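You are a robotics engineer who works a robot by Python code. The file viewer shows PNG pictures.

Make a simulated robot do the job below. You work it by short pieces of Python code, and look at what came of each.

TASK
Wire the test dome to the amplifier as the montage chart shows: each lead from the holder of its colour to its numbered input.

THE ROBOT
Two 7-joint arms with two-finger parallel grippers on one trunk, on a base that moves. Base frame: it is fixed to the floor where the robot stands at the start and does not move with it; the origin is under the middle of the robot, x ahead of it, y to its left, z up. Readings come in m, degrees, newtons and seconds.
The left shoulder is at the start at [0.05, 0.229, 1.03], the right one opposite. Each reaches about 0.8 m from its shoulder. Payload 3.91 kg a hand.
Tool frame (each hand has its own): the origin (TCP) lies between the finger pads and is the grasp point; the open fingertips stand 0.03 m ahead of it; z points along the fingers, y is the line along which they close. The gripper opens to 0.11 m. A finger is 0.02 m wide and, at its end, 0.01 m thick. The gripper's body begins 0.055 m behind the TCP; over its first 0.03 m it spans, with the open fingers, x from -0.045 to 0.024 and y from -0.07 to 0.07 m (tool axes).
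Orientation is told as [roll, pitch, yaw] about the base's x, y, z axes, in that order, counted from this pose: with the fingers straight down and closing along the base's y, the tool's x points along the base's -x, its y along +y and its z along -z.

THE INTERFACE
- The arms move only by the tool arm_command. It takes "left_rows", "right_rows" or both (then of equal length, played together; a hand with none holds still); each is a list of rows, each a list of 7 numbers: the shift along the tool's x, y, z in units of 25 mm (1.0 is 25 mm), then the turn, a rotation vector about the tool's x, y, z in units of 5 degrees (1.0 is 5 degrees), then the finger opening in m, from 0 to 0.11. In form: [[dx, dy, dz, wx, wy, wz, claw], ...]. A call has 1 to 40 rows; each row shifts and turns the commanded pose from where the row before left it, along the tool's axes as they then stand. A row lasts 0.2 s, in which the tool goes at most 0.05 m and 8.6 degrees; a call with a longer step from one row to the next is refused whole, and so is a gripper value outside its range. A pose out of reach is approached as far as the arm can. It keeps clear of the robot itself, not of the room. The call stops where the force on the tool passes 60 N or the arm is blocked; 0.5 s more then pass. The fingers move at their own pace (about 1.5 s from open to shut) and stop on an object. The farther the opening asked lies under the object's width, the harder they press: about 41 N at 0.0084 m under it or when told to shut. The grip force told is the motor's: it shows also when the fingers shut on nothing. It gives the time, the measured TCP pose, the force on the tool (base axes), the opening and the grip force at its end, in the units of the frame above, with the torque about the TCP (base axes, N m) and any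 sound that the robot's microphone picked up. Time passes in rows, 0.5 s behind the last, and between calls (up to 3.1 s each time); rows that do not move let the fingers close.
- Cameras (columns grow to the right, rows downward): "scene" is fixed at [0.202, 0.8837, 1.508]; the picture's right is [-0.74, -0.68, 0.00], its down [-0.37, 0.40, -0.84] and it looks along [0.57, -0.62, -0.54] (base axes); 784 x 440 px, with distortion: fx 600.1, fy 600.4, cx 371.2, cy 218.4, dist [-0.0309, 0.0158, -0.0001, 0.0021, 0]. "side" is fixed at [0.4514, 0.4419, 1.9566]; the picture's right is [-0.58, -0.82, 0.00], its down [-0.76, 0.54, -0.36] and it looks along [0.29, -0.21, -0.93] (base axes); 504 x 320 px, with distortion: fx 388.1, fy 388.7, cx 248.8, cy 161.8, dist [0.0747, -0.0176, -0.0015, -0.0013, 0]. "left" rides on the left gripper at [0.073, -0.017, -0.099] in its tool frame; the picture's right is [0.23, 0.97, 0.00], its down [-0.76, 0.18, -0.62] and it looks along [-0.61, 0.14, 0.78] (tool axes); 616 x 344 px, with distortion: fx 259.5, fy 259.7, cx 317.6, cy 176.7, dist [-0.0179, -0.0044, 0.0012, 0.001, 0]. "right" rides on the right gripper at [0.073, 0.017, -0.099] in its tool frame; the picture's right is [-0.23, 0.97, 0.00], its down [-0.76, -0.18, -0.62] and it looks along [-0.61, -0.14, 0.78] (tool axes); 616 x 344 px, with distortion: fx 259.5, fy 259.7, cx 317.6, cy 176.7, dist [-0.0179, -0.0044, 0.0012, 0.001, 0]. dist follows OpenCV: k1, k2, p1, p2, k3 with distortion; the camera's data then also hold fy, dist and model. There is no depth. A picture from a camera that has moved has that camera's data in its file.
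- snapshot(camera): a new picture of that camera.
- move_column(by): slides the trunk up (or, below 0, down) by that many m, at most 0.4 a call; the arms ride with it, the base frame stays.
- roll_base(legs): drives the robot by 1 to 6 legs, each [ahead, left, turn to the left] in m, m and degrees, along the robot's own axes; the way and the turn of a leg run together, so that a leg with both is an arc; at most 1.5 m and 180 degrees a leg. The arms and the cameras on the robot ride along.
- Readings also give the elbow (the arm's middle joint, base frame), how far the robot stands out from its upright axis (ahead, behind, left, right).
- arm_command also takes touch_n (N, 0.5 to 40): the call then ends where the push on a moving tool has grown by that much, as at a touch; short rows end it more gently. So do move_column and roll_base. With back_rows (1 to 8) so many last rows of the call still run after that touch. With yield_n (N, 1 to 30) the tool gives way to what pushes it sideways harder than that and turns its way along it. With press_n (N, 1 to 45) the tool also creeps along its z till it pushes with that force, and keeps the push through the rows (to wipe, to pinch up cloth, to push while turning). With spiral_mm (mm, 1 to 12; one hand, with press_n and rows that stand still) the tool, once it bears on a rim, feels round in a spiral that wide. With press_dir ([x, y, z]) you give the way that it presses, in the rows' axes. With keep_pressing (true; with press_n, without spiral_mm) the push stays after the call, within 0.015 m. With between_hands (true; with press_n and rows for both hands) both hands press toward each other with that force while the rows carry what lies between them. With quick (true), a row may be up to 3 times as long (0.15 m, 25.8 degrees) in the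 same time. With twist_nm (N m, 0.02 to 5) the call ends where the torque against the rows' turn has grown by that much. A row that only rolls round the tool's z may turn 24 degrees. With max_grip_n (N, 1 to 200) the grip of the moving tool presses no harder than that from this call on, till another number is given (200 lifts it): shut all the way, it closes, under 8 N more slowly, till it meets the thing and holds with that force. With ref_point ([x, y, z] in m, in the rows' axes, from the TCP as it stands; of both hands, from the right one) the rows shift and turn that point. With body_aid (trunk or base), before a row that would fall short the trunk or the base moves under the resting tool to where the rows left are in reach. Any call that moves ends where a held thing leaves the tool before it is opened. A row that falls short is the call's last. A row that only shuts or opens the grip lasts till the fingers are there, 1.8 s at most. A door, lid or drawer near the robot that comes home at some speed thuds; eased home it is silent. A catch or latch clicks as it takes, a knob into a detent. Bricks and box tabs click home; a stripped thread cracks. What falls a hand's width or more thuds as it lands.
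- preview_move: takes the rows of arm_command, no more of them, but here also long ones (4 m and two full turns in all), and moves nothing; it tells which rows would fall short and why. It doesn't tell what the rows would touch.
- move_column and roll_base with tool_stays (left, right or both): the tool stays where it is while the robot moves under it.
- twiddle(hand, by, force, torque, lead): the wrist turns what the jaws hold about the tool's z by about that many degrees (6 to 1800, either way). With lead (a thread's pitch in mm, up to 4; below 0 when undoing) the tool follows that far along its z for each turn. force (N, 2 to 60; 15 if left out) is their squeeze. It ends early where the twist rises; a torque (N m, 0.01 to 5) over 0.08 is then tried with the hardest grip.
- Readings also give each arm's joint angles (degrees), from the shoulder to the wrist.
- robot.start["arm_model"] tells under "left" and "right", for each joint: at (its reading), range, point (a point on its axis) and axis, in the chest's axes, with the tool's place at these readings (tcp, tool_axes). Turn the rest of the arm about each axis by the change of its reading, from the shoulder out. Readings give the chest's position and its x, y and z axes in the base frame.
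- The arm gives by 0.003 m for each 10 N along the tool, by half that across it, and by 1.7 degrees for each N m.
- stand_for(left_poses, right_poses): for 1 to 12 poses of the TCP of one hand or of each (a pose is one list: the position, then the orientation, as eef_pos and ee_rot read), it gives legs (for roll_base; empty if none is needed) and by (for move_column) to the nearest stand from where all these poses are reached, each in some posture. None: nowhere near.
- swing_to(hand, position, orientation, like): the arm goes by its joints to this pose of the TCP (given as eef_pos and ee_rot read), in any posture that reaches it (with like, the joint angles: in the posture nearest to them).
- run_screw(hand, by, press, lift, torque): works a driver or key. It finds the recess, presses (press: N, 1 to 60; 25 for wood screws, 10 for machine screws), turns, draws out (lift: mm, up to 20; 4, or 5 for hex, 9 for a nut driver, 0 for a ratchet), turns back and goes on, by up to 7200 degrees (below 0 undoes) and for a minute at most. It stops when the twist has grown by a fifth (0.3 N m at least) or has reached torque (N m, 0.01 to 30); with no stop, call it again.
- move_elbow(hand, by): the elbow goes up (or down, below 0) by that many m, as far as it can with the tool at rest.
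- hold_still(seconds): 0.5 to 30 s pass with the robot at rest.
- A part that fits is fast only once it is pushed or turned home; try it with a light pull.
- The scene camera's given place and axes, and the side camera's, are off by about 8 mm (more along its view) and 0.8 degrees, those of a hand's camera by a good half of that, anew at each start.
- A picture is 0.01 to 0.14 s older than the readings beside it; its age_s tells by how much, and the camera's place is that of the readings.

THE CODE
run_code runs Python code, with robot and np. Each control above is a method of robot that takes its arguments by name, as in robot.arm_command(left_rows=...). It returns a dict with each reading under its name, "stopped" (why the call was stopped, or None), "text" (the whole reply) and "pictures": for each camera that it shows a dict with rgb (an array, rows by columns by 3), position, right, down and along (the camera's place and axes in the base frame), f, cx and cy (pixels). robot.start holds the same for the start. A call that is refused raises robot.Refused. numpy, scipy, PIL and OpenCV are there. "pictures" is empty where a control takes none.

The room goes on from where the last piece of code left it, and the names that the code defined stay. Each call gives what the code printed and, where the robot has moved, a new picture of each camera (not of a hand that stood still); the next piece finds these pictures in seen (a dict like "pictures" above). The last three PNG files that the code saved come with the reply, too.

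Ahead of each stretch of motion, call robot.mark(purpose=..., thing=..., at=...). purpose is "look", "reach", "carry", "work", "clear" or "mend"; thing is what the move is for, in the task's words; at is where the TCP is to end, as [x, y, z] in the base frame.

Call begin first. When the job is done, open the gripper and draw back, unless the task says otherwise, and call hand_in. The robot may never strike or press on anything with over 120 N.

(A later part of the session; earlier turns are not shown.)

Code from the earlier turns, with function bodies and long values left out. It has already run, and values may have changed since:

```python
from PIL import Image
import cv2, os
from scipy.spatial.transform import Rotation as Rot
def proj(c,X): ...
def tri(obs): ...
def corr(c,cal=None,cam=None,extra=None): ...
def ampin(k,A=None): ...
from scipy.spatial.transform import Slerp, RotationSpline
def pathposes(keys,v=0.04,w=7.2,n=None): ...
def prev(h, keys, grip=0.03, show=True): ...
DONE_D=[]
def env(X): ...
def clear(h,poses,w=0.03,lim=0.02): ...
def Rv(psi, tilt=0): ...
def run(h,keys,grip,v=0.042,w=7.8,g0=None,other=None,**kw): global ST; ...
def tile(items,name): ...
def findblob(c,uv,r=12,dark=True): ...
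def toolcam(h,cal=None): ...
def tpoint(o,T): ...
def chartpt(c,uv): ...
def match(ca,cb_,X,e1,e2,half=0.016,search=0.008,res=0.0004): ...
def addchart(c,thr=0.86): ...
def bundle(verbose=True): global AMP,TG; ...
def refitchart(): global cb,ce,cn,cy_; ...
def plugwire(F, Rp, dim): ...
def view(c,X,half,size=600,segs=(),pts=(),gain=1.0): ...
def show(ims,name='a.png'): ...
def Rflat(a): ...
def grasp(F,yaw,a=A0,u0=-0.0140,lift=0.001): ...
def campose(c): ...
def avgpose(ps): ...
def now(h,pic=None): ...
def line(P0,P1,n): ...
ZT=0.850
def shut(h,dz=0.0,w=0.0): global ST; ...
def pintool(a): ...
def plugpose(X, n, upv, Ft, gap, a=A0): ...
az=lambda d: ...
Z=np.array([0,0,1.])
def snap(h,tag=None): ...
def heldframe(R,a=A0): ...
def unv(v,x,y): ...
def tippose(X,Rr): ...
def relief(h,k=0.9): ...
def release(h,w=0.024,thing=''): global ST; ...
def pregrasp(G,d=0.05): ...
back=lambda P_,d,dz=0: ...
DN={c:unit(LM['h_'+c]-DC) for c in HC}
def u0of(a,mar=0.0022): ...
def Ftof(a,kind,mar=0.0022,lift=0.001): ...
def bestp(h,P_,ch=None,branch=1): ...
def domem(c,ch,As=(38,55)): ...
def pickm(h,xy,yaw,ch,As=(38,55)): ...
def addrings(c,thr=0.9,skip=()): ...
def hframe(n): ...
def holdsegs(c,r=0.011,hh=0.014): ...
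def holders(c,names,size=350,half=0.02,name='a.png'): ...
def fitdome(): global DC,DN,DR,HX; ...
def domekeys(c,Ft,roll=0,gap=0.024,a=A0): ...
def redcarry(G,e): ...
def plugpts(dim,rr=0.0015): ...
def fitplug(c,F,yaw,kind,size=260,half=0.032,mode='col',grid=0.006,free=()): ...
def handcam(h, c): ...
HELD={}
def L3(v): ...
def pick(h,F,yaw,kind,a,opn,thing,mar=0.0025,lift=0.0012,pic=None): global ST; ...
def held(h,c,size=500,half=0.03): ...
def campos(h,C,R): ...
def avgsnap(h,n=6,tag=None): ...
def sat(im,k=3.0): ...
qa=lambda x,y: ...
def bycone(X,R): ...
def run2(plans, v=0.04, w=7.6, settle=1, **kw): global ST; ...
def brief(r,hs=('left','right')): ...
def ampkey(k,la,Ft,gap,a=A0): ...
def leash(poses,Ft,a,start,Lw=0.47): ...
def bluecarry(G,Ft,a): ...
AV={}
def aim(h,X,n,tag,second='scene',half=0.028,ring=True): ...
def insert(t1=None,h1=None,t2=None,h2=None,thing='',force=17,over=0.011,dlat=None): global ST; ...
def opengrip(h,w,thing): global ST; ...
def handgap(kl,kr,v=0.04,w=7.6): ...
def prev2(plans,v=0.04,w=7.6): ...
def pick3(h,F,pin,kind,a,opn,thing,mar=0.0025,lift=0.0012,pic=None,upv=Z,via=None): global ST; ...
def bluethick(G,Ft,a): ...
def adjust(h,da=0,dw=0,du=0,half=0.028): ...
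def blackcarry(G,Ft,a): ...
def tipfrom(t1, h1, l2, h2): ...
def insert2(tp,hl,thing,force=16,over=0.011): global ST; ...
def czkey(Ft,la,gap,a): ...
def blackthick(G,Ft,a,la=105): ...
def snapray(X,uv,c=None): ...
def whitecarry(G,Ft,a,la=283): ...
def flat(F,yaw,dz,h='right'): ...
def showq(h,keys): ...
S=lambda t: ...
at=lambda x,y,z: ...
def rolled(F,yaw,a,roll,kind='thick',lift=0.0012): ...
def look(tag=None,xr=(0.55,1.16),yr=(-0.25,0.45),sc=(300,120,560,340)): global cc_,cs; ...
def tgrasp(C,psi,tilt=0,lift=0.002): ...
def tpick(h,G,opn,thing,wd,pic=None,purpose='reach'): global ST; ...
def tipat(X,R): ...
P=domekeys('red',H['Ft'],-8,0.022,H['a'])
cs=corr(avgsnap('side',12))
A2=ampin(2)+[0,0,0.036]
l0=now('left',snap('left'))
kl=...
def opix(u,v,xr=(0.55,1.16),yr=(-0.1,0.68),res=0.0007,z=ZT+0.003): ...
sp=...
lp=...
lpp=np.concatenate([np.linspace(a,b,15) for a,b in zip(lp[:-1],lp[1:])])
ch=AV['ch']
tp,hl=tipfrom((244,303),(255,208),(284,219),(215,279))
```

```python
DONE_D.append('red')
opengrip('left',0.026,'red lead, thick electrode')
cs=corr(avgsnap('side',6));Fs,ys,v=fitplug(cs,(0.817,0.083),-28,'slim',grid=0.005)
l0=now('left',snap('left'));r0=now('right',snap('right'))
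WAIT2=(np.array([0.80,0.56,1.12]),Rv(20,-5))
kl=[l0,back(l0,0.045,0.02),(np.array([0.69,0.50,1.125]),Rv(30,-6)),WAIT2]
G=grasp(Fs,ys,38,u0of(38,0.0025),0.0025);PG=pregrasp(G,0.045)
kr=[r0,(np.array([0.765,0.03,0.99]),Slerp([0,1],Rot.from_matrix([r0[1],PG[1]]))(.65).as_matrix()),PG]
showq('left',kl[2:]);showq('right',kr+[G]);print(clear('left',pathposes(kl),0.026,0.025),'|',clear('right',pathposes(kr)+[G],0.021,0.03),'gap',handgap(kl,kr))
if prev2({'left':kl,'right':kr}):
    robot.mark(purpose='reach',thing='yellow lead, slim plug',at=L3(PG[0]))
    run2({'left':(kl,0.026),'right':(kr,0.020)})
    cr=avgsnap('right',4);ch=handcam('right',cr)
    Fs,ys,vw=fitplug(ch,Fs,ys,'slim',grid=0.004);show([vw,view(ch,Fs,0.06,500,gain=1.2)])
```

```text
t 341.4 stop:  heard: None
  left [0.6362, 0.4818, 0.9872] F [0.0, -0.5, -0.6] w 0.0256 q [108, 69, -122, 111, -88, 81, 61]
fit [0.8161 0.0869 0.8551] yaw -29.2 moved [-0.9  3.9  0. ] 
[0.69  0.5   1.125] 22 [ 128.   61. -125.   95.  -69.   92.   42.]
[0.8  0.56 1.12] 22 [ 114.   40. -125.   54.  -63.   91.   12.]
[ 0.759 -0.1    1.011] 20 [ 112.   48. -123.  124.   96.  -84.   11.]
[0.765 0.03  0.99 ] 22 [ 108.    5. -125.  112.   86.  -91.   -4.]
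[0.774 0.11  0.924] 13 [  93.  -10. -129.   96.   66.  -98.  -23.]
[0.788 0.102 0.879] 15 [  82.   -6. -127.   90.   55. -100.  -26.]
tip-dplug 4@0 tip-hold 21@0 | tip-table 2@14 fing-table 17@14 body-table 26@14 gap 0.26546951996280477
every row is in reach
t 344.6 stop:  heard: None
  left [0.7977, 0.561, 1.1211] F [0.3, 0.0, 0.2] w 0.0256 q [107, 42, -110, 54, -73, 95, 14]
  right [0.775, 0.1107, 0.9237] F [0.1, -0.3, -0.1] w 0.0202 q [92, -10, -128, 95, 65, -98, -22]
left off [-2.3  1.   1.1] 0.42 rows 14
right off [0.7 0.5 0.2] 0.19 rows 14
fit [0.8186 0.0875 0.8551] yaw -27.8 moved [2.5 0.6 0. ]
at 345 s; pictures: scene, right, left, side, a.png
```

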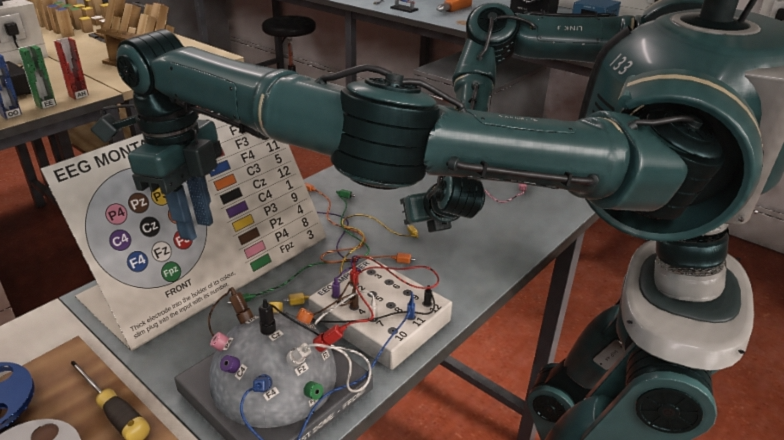

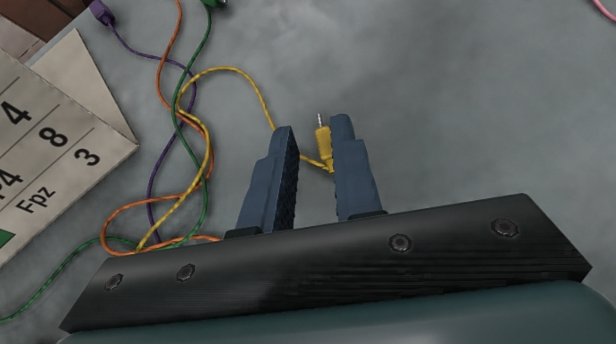

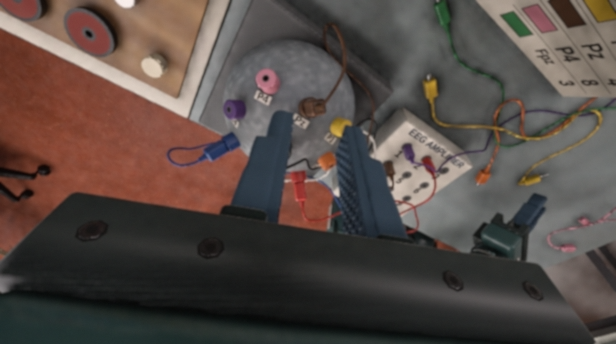

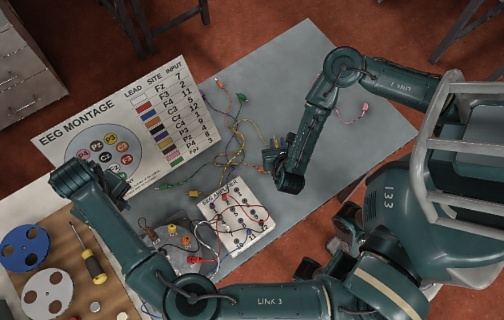

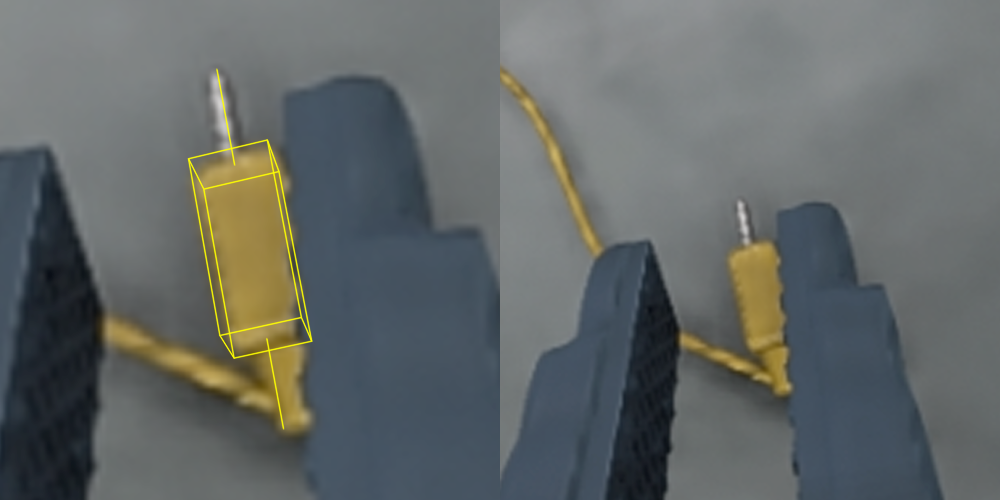

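```python
ok=pick('right',Fs+[0.0003,-0.0005,0],ys,'slim',38,0.020,'yellow lead, slim plug',lift=0.0016,pic=cr);print(ok)
H=HELD['right'];r0=H['G']
for la in (275,285,295,305):
    P=ampkey(9,la,H['Ft'],0.019,H['a']);m,q=bestp('right',P,None,-1);print(la,P[0].round(3),round(m),None if q is None else q.round(),clear('right',[P,ampkey(9,la,H['Ft'],0,H['a'])],0.021,0.02))
k1=[r0,(r0[0]+[0,0,0.05],r0[1]),(np.array([0.81,0.10,1.05]),Rv(320,25)),(np.array([0.81,0.16,1.20]),Rv(300,-10)),(np.array([0.80,0.27,1.36]),Rv(285,-40)),(np.array([0.80,0.29,1.47]),Rv(285,-50))]
showq('right',k1);prev('right',k1,0.0)
```

```text
clear: tip-table 1@6
t 346.9 stop:  heard: None
  right [0.7911, 0.1013, 0.8777] F [0.2, 0.1, -0.4] w 0.0109 q [86, -8, -132, 91, 58, -95, -23]
Ft [ 1.2 -0.3 38.7] planned [ 2.   0.  39.1] a 38.0
True
275 [0.664 0.261 0.945] 35 [ 67.  12. -92. 105.  55. -53.  19.] tip-amp 1@1 tip-aplug 11@1 fing-aplug 14@1
285 [0.668 0.262 0.945] 35 [ 68.  12. -92. 102.  67. -50.   1.] tip-amp 1@1 tip-aplug 11@1 fing-aplug 18@1
295 [0.671 0.263 0.945] 35 [ 68.  12. -91.  97.  79. -51. -17.] tip-amp 1@1 tip-aplug 13@1
305 [0.675 0.265 0.945] 33 [ 69.  10. -90.  91.  90. -54. -35.] tip-amp 1@1 tip-aplug 15@1
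[0.791 0.101 0.878] 16 [  82.   -6. -128.   91.   53.  -99.  -27.]
[0.791 0.101 0.928] 15 [  95.   -8. -130.   97.   64.  -96.  -24.]
[0.81 0.1  1.05] 30 [ 113.    9. -116.   99.   94.  -85.  -39.]
[0.81 0.16 1.2 ] 33 [ 124.   13. -109.   80.  131.  -80.  -44.]
[0.8  0.27 1.36] 27 [121.   4. -88.  56. 135. -76. -31.]
[0.8  0.29 1.47] 9 [130. -11. -92.  20. 152. -87. -41.]
rows 21 | own: margin 11 step 10 end [128. -11. -82.  20. 142. -88. -40.] | every row is in reach
at 347 s; pictures: scene, right, side
```

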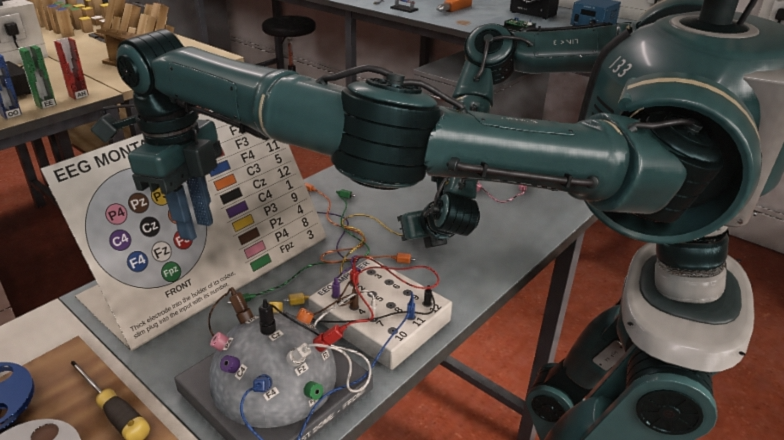

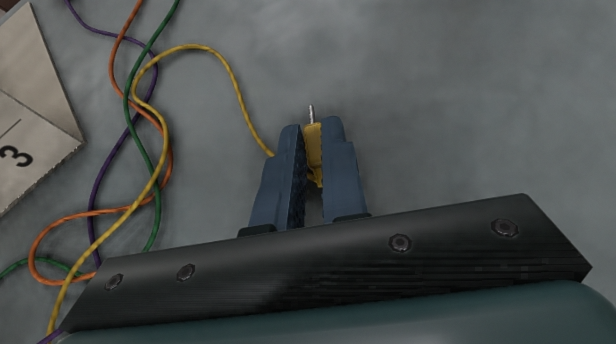

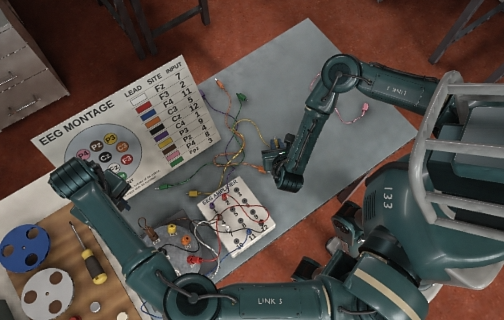

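```python
k1=[r0,(r0[0]+[0,0,0.05],r0[1]),(np.array([0.81,0.10,1.05]),Rv(320,25)),(np.array([0.81,0.16,1.20]),Rv(302,-8)),(np.array([0.805,0.265,1.36]),Rv(290,-40)),(np.array([0.795,0.27,1.46]),Rv(290,-50))]
if prev('right',k1,0.0):
    robot.mark(purpose='carry',thing='yellow lead, slim plug to input 9',at=L3(ampkey(9,290,H['Ft'],0.019,H['a'])[0]))
    run2({'right':(k1,0.0)},v=0.03,settle=1)
    look(yr=(-0.3,0.55),sc=(260,110,560,350))
```

```text
rows 21 | own: margin 19 step 6 end [126.  -4. -80.  32. 141. -87. -40.] | every row is in reach
t 352.1 stop:  heard: None
  right [0.7953, 0.2701, 1.4581] F [0.5, -1.8, 0.0] w 0.0107 q [120, -4, -62, 33, 124, -90, -35]
right off [ 0.3  0.1 -1.9] 0.28 rows 25
at 355 s; pictures: scene, right, side, o.png, s.png
```

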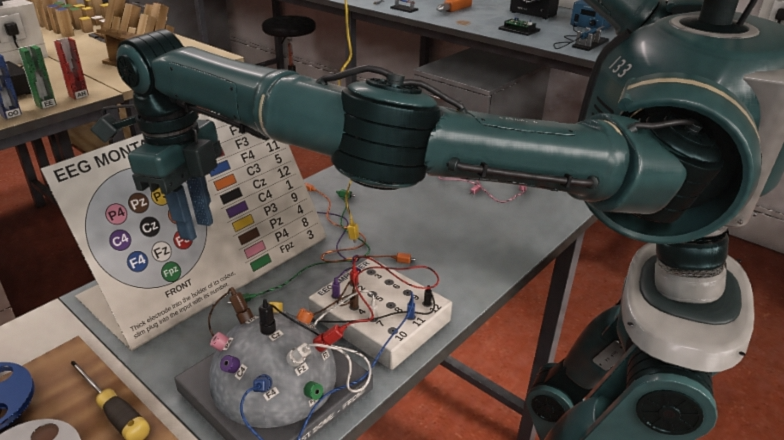

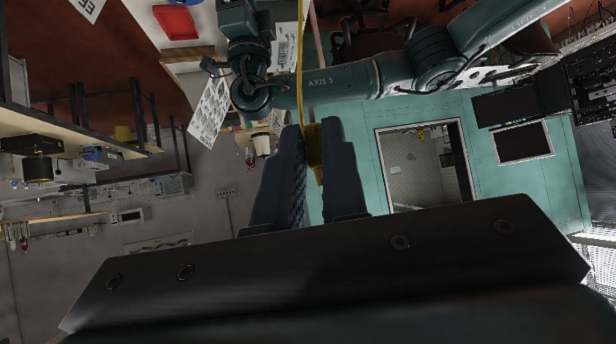

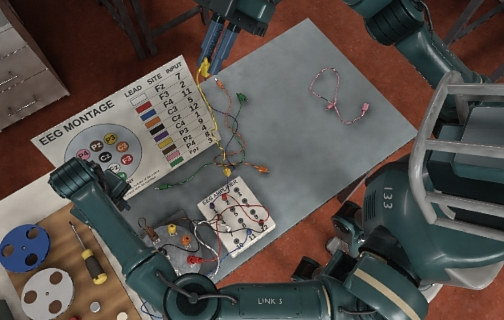

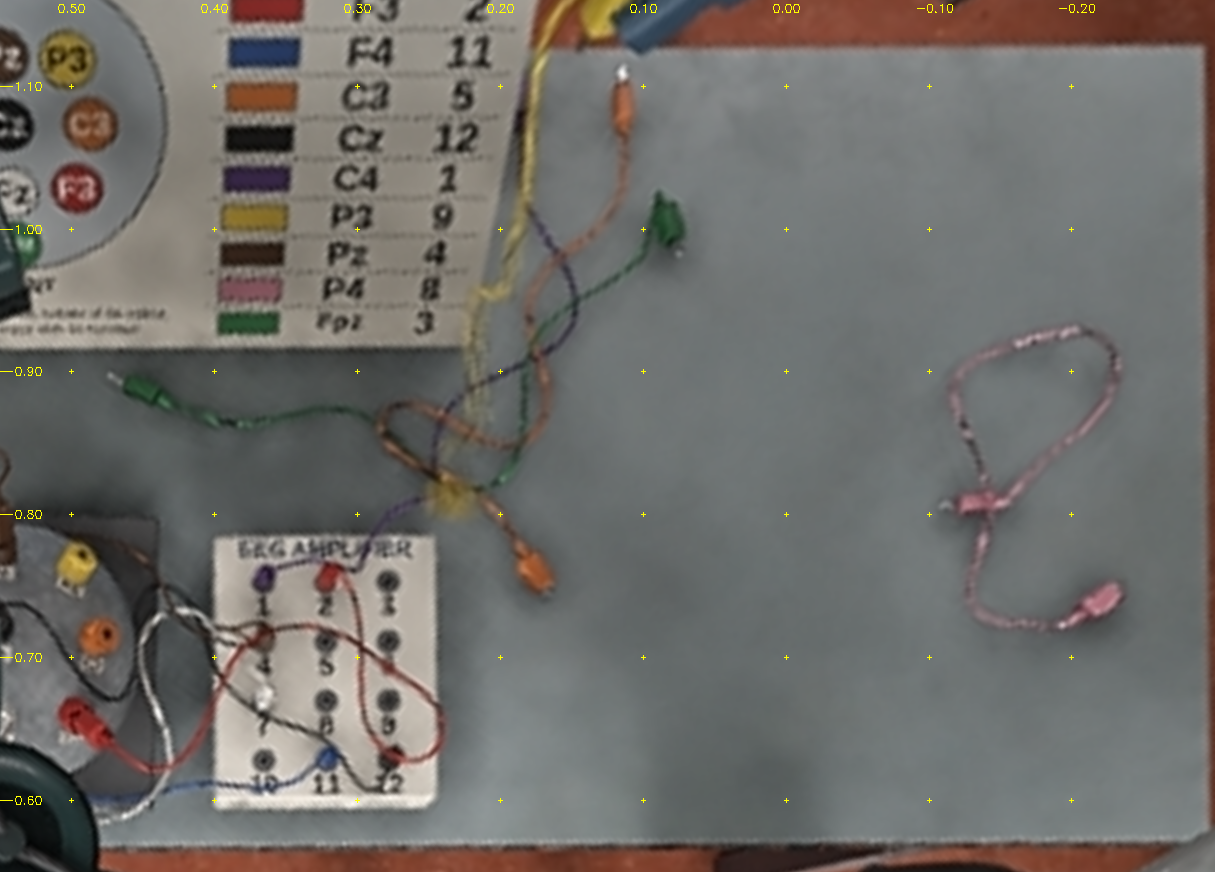

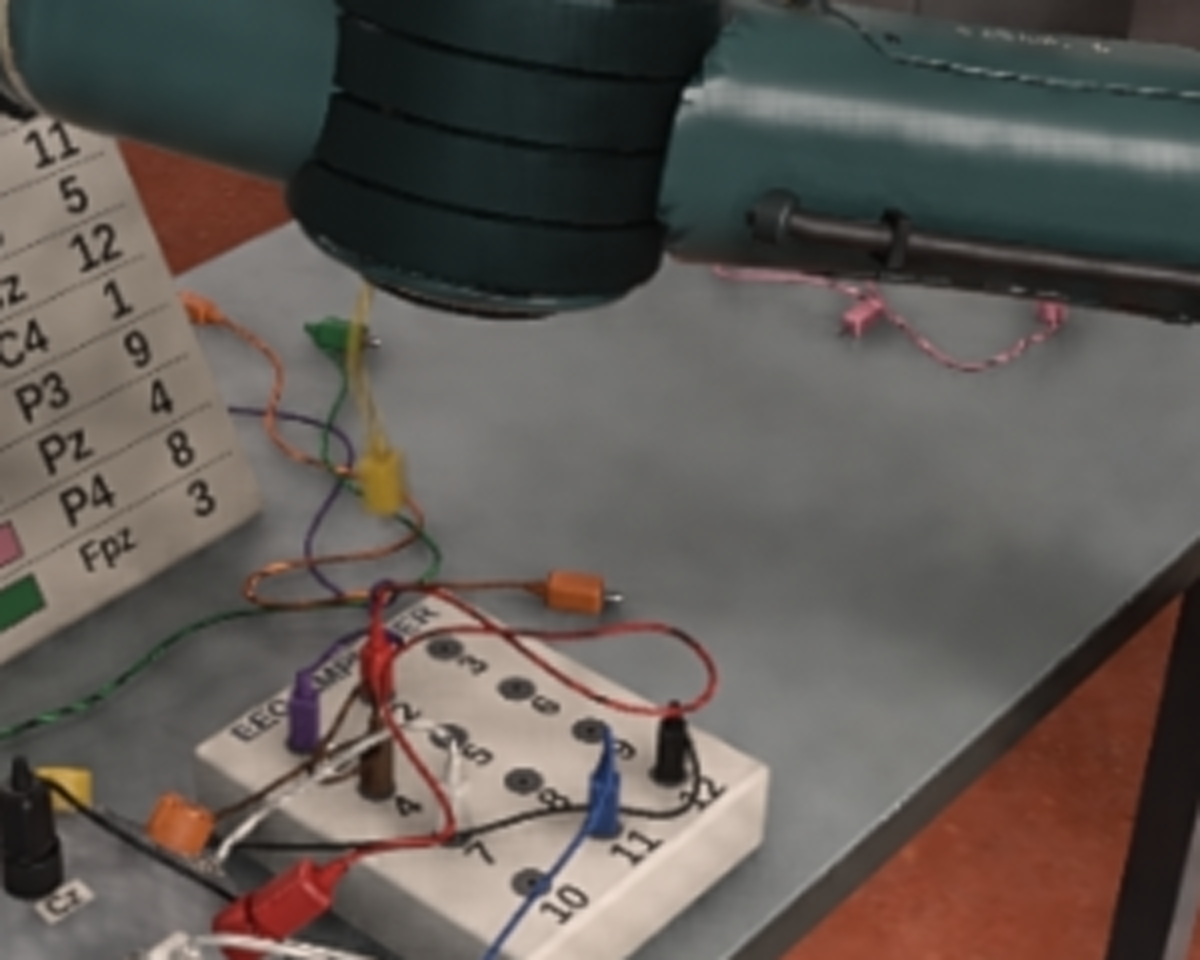

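```python
for F in ((0.66,-0.10),(0.66,-0.14),(0.66,-0.18),(0.74,-0.14),(0.82,-0.10),(0.90,-0.05)):
    for y in (-90,-60):
        g=grasp(np.array([*F,0.857]),y,48,u0of(48,0.0025),0.0012);m,q=bestp('left',g,None,1);print(F,y,round(m),None if q is None else q.round())
r0=now('right',snap('right'));la=288
P=ampkey(9,la,H['Ft'],0.020,H['a']);side=lambda d,dz=0:(P[0]+d*az(270)+[0,0,dz],P[1])
k2=[r0,(np.array([0.74,0.08,1.45]),Rv(290,-42)),(np.array([0.675,-0.13,1.42]),Rv(290,-36)),(np.array([0.67,-0.11,1.385]),Rv(290,-36))]
k3=[k2[-1],(np.array([0.668,0.0,1.36]),Rv(290,-38)),(np.array([0.668,0.12,1.28]),Rv(289,-38)),(np.array([0.668,0.185,1.12]),P[1]),side(0.07,0.02),side(0.045,0.002),P]
showq('right',k2+k3[1:]);print(clear('right',pathposes(k3),0.011,0.02));prev('right',k2+k3[1:],0.0)
```

```text
(0.66, -0.1) -90 30 [  49.    7.  -90.   99. -118.   51.  -19.]
(0.66, -0.1) -60 8 [  55.    4. -105.  109. -156.   54.   45.]
(0.66, -0.14) -90 23 [  47.   -0.  -89.   94. -121.   52.  -17.]
(0.66, -0.14) -60 9 [  64.   -6. -112.  103. -155.   51.   57.]
(0.66, -0.18) -90 16 [  45.   -7.  -89.   87. -123.   53.  -17.]
(0.66, -0.18) -60 10 [  61.  -13. -111.   96. -154.   52.   55.]
(0.74, -0.14) -90 17 [  56.   -6.  -90.   76. -103.   48.  -32.]
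(0.74, -0.14) -60 19 [  52.   -4.  -94.   90. -145.   50.   26.]
(0.82, -0.1) -90 15 [ 64.  -8. -93.  58. -79.  47. -54.]
(0.82, -0.1) -60 21 [  57.   -2.  -91.   78. -129.   43.   10.]
(0.9, -0.05) -90 3 [ 67. -20. -89.  19. -63.  60. -83.]
(0.9, -0.05) -60 20 [  62.   -3.  -88.   61. -107.   39.  -15.]
[0.796 0.27  1.458] 19 [125.  -4. -77.  32. 139. -87. -39.]
[0.74 0.08 1.45] 23 [127.  32. -74.  79. 141. -91. -24.]
[ 0.675 -0.13   1.42 ] 9 [ 143.   65.  -83.  100.  155. -106.  -27.]
[ 0.67  -0.11   1.385] 12 [ 131.   67.  -73.  108.  152. -101.  -23.]
[0.668 0.    1.36 ] 24 [111.  49. -54. 113. 137. -91.  -9.]
[0.668 0.12  1.28 ] 28 [120.  37. -83. 116. 130. -64. -11.]
[0.668 0.185 1.12 ] 24 [ 128.   19. -120.  120.  129.  -25.  -18.]
[0.669 0.192 0.966] 29 [  92.   21. -114.  115.   78.  -30.    6.]
[0.669 0.217 0.948] 35 [  82.   18. -106.  109.   75.  -37.    3.]
[0.669 0.262 0.946] 35 [ 68.  12. -91. 100.  71. -50.  -4.]
tip-aplug 16@18
rows 31 | own: margin 9 step 10 end [ 72.  12. -95. 100.  72. -47.  -3.] | every row is in reach
at 357 s; pictures: scene, side
```

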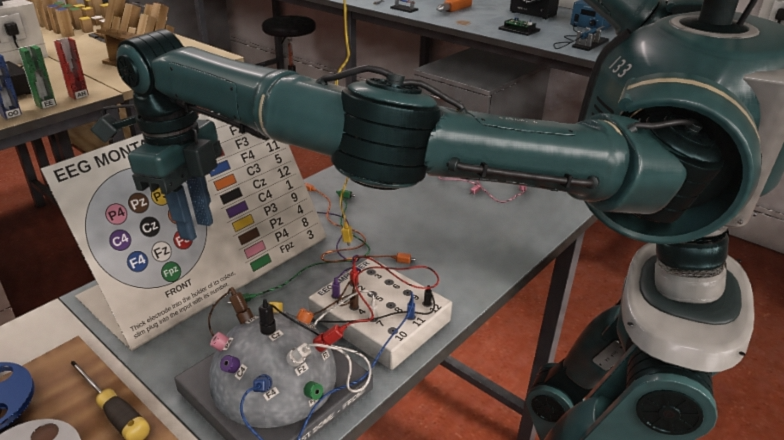

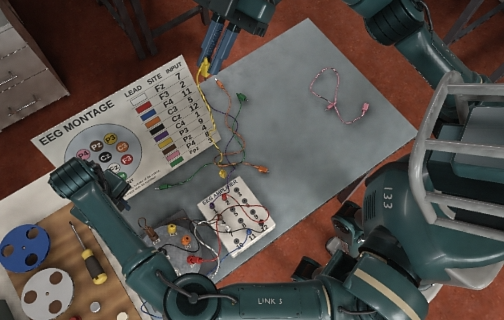

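```python
k2=[r0,(np.array([0.745,0.08,1.45]),Rv(290,-42)),(np.array([0.68,-0.125,1.415]),Rv(290,-36)),(np.array([0.672,-0.135,1.378]),Rv(290,-36))]
if prev('right',k2,0.0):
    run2({'right':(k2,0.0)},v=0.021,settle=0)
    look(yr=(-0.3,0.45),sc=(330,60,600,330))
```

```text
rows 14 | own: margin 9 step 10 end [ 134.   71.  -77.  109.  153. -103.  -27.] | every row is in reach
t 362.5 stop:  heard: None
  right [0.6707, -0.1353, 1.3775] F [0.2, -0.1, -0.6] w 0.0107 q [111, 68, -48, 109, 148, -107, -18]
right off [-1.3 -0.3 -0.5] 0.36 rows 24
at 366 s; pictures: scene, right, side, o.png, s.png
```

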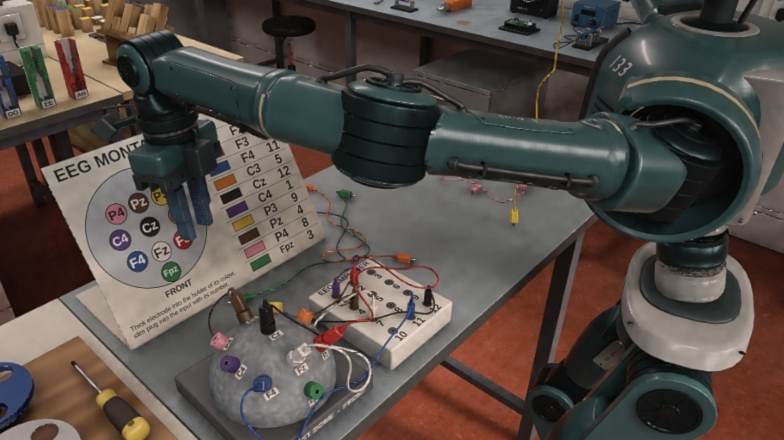

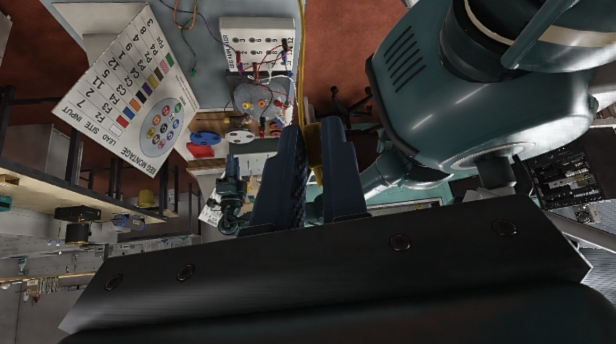

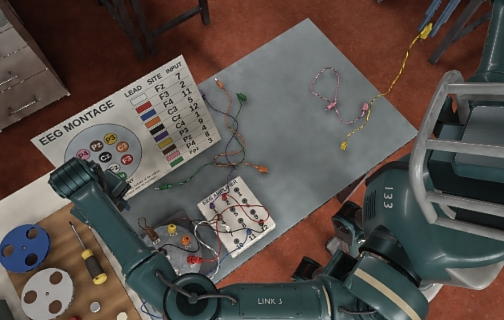

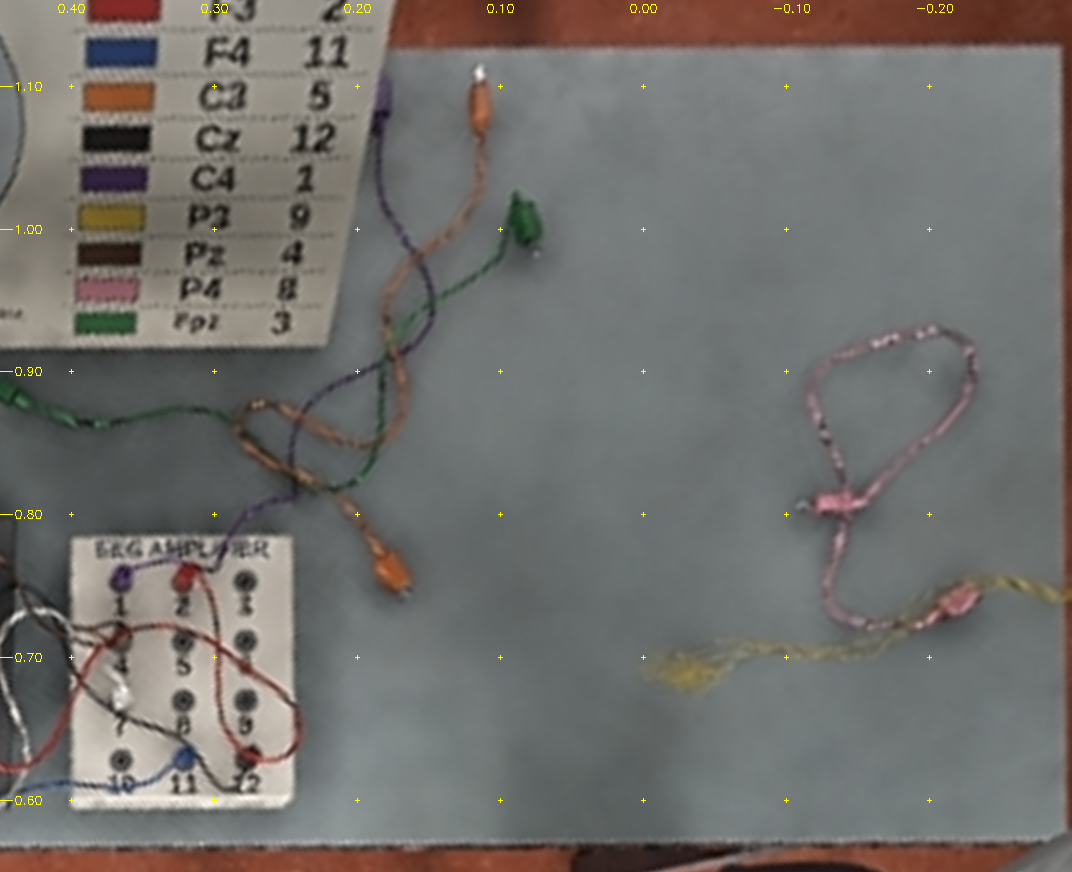

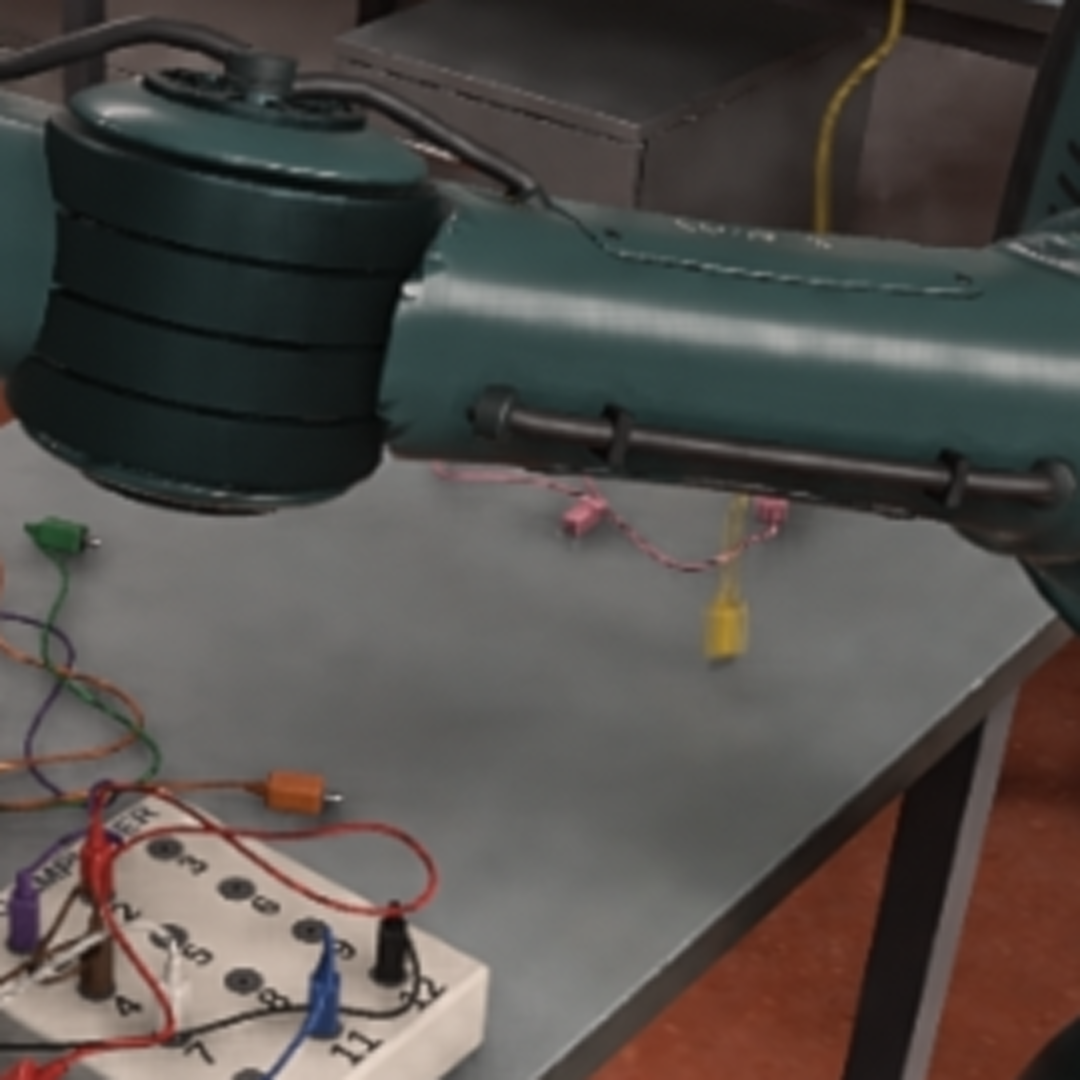

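```python
def blob(c,X,rad,hue):
    uv=proj(c,X)[0];hsv=cv2.cvtColor(c['rgb'],cv2.COLOR_RGB2HSV).astype(int);m=((abs(hsv[...,0]-hue)<9)&(hsv[...,1]>110)&(hsv[...,2]>70)).astype(np.float32)
    yy_,xx_=np.mgrid[:m.shape[0],:m.shape[1]];m*=np.hypot(xx_-uv[0],yy_-uv[1])<rad;b=cv2.GaussianBlur(m,(0,0),2.0);i=np.unravel_index(b.argmax(),b.shape);w=m*(np.hypot(xx_-i[1],yy_-i[0])<5)
    return np.array([(w*xx_).sum(),(w*yy_).sum()])/w.sum()
for i in range(3):
    a_=corr(snap('side'));b_=corr(snap('scene'));X0=np.array([0.68,-0.04,0.88])
    X,e=tri([(a_,blob(a_,X0,30,24)),(b_,blob(b_,X0,40,24))]);print(X.round(3),np.round(e,4))
show([view(a_,X,0.12,500,gain=1.2),view(b_,X,0.12,500,gain=1.2)])
```

```text
[ 0.669 -0.087  0.872] [0. 0.]
[ 0.669 -0.087  0.872] [0. 0.]
[ 0.669 -0.087  0.872] [0. 0.]
at 369 s; pictures: a.png
```

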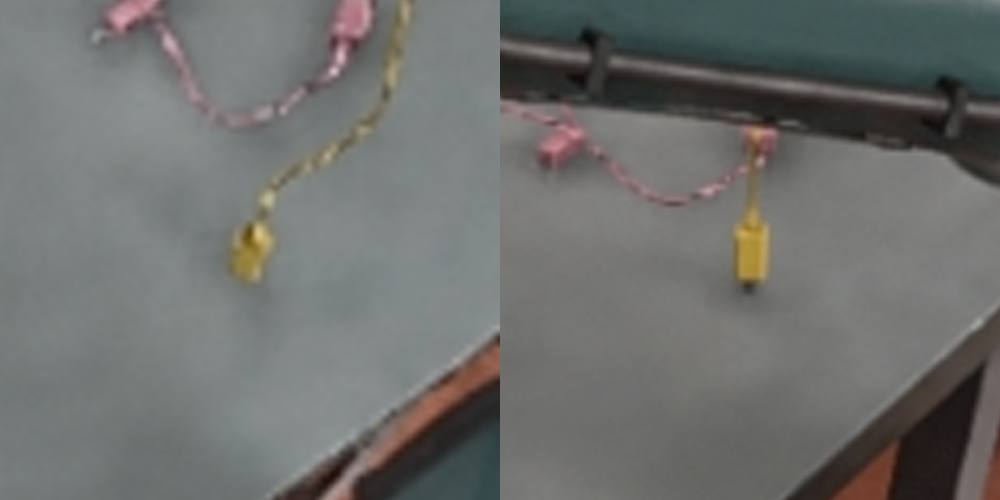

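```python
r0=now('right',snap('right'))
k3=[r0,(np.array([0.668,0.0,1.355]),Rv(290,-38)),(np.array([0.668,0.115,1.305]),Rv(289,-38)),(np.array([0.668,0.185,1.16]),P[1]),side(0.07,0.03),side(0.055,0.003)]
if prev('right',k3,0.0):
    run2({'right':(k3,0.0)},v=0.03,settle=0)
    look(yr=(-0.3,0.45),sc=(300,150,560,360))
    cr=avgsnap('right',3);Image.fromarray(cv2.resize(cr['rgb'],None,fx=2,fy=2,interpolation=cv2.INTER_CUBIC)).save('r.png')
```

```text
rows 19 | own: margin 20 step 6 end [ 66.  23. -90. 111.  69. -52.  -5.] | every row is in reach
t 373.8 stop:  heard: None
  right [0.6686, 0.2067, 0.9483] F [0.0, -0.8, 0.9] w 0.0107 q [76, 21, -100, 110, 72, -42, 0]
right off [-0.3 -0.8 -0.6] 0.44 rows 24
at 374 s; pictures: scene, right, side, o.png, s.png, r.png
```

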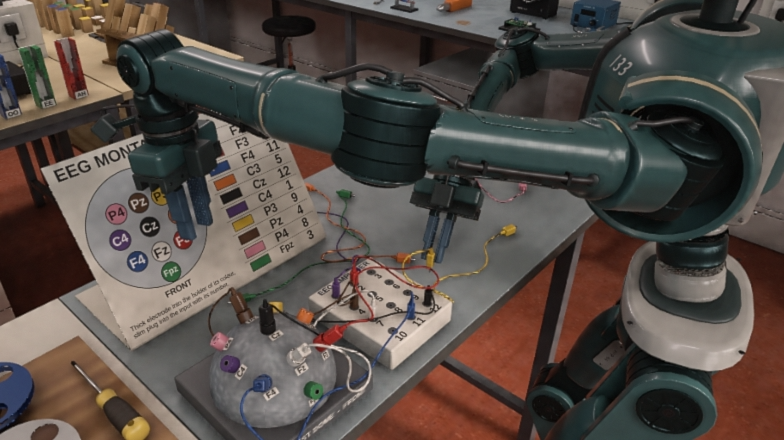

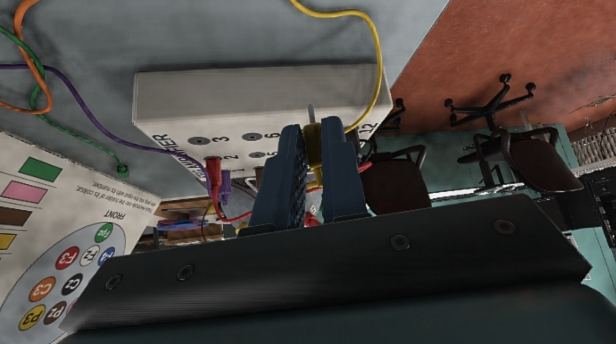

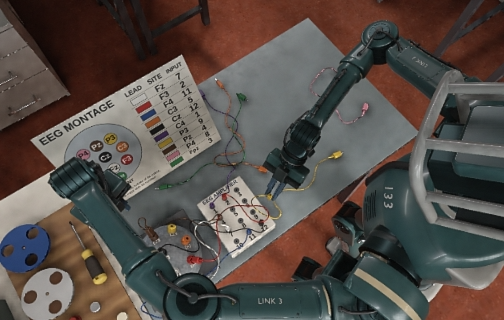

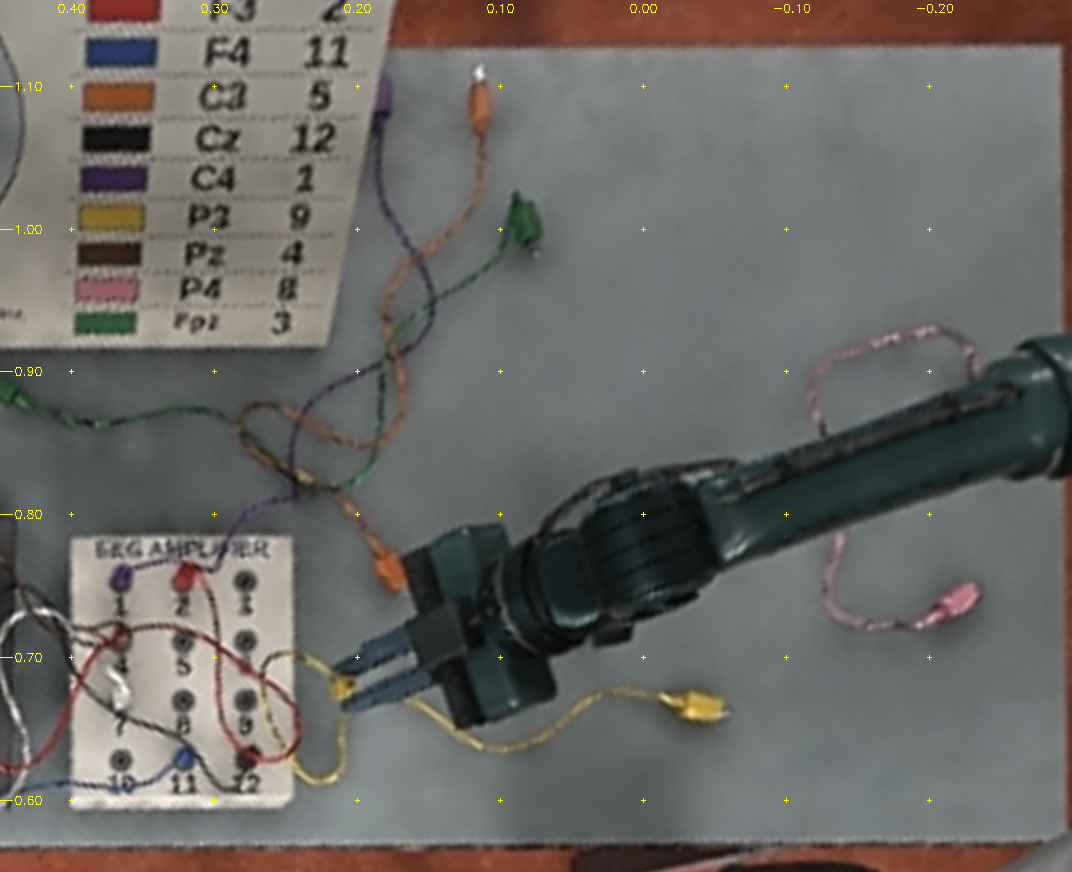

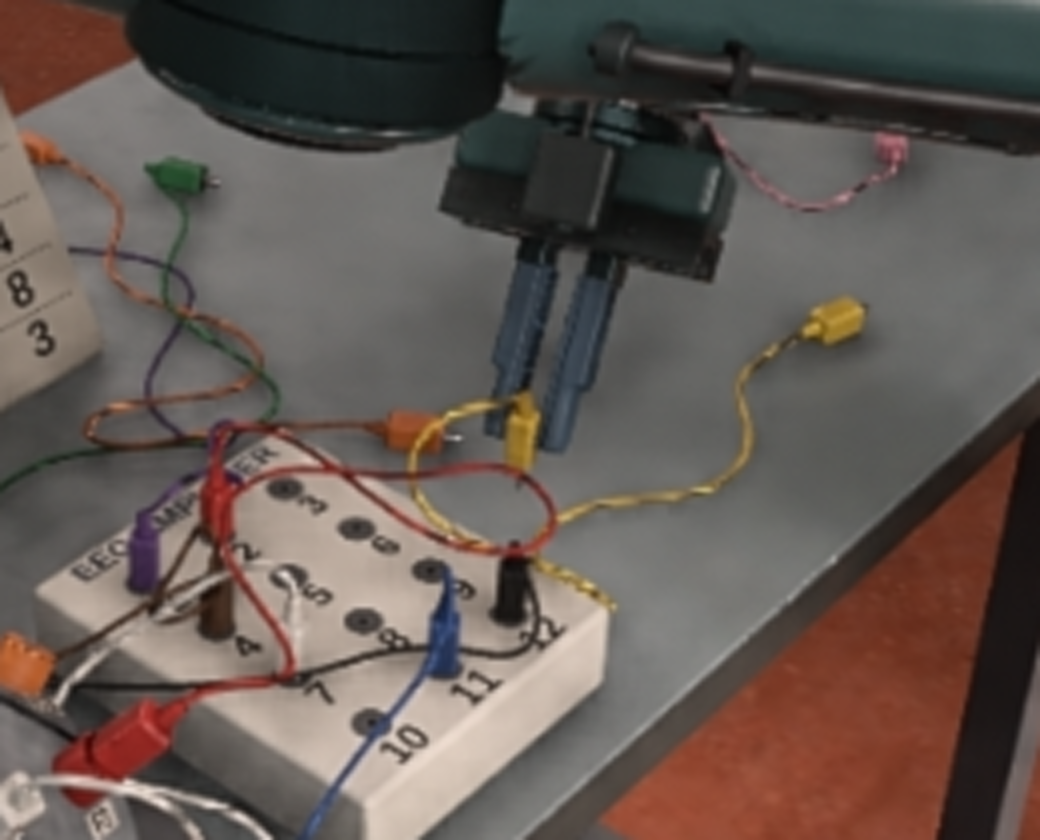

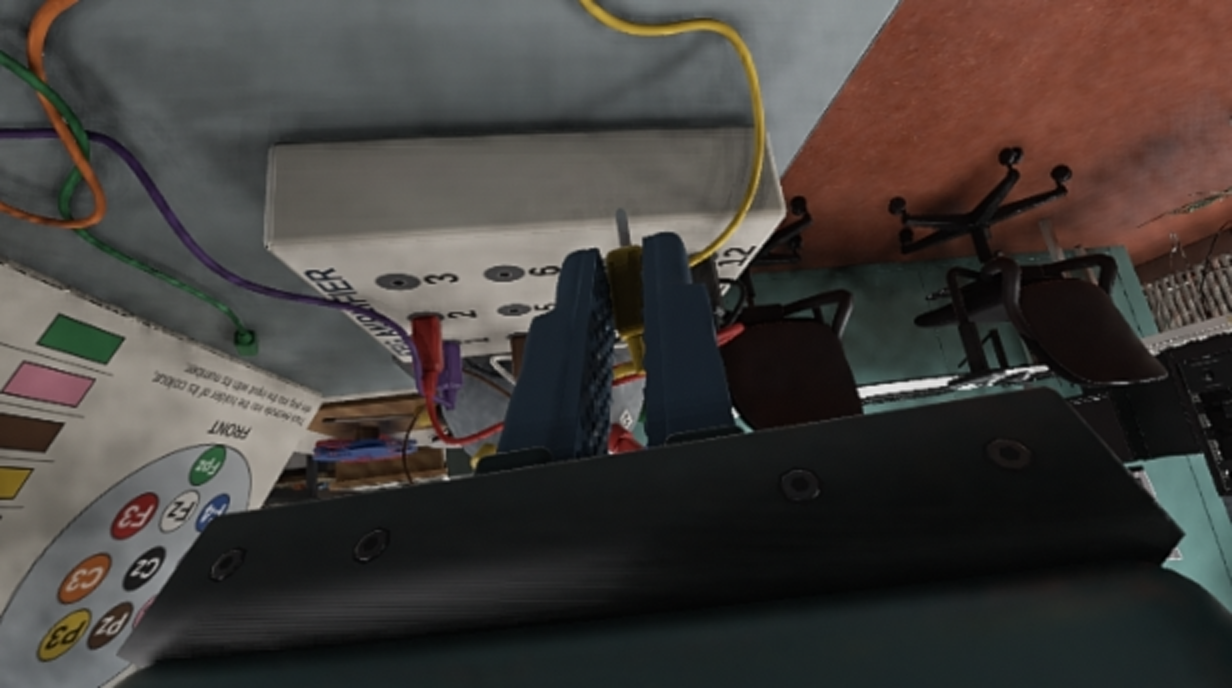

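```python
r0=now('right',cr)
run2({'right':([r0,side(0.02,0.0),P],0.0)},v=0.015,settle=1)
seen['right']=avgsnap('right',3)
aim('right',ampin(9),Z,'yellow_aim',second='scene',half=0.035)
cc_=corr(avgsnap('scene',4));show([view(cc_,ampin(9)+[0,0,0.02],0.09,700,gain=1.3),view(corr(avgsnap('side',6)),ampin(9)+[0,0,0.02],0.09,700,gain=1.3)],'c.png')
```

```text
t 375.2 stop:  heard: None
  right [0.6675, 0.262, 0.9475] F [0.0, 0.3, 0.2] w 0.0107 q [76, 12, -99, 101, 74, -42, 0]
right off [-1.4 -0.5  1.6] 0.32 rows 7
ring 0.62 [-0.8  3.6]
tip-hole [-1.1 -0.4  7.6] along 7.6 tilt 0.2
at 375 s; pictures: scene, right, side, a.png, c.png
```

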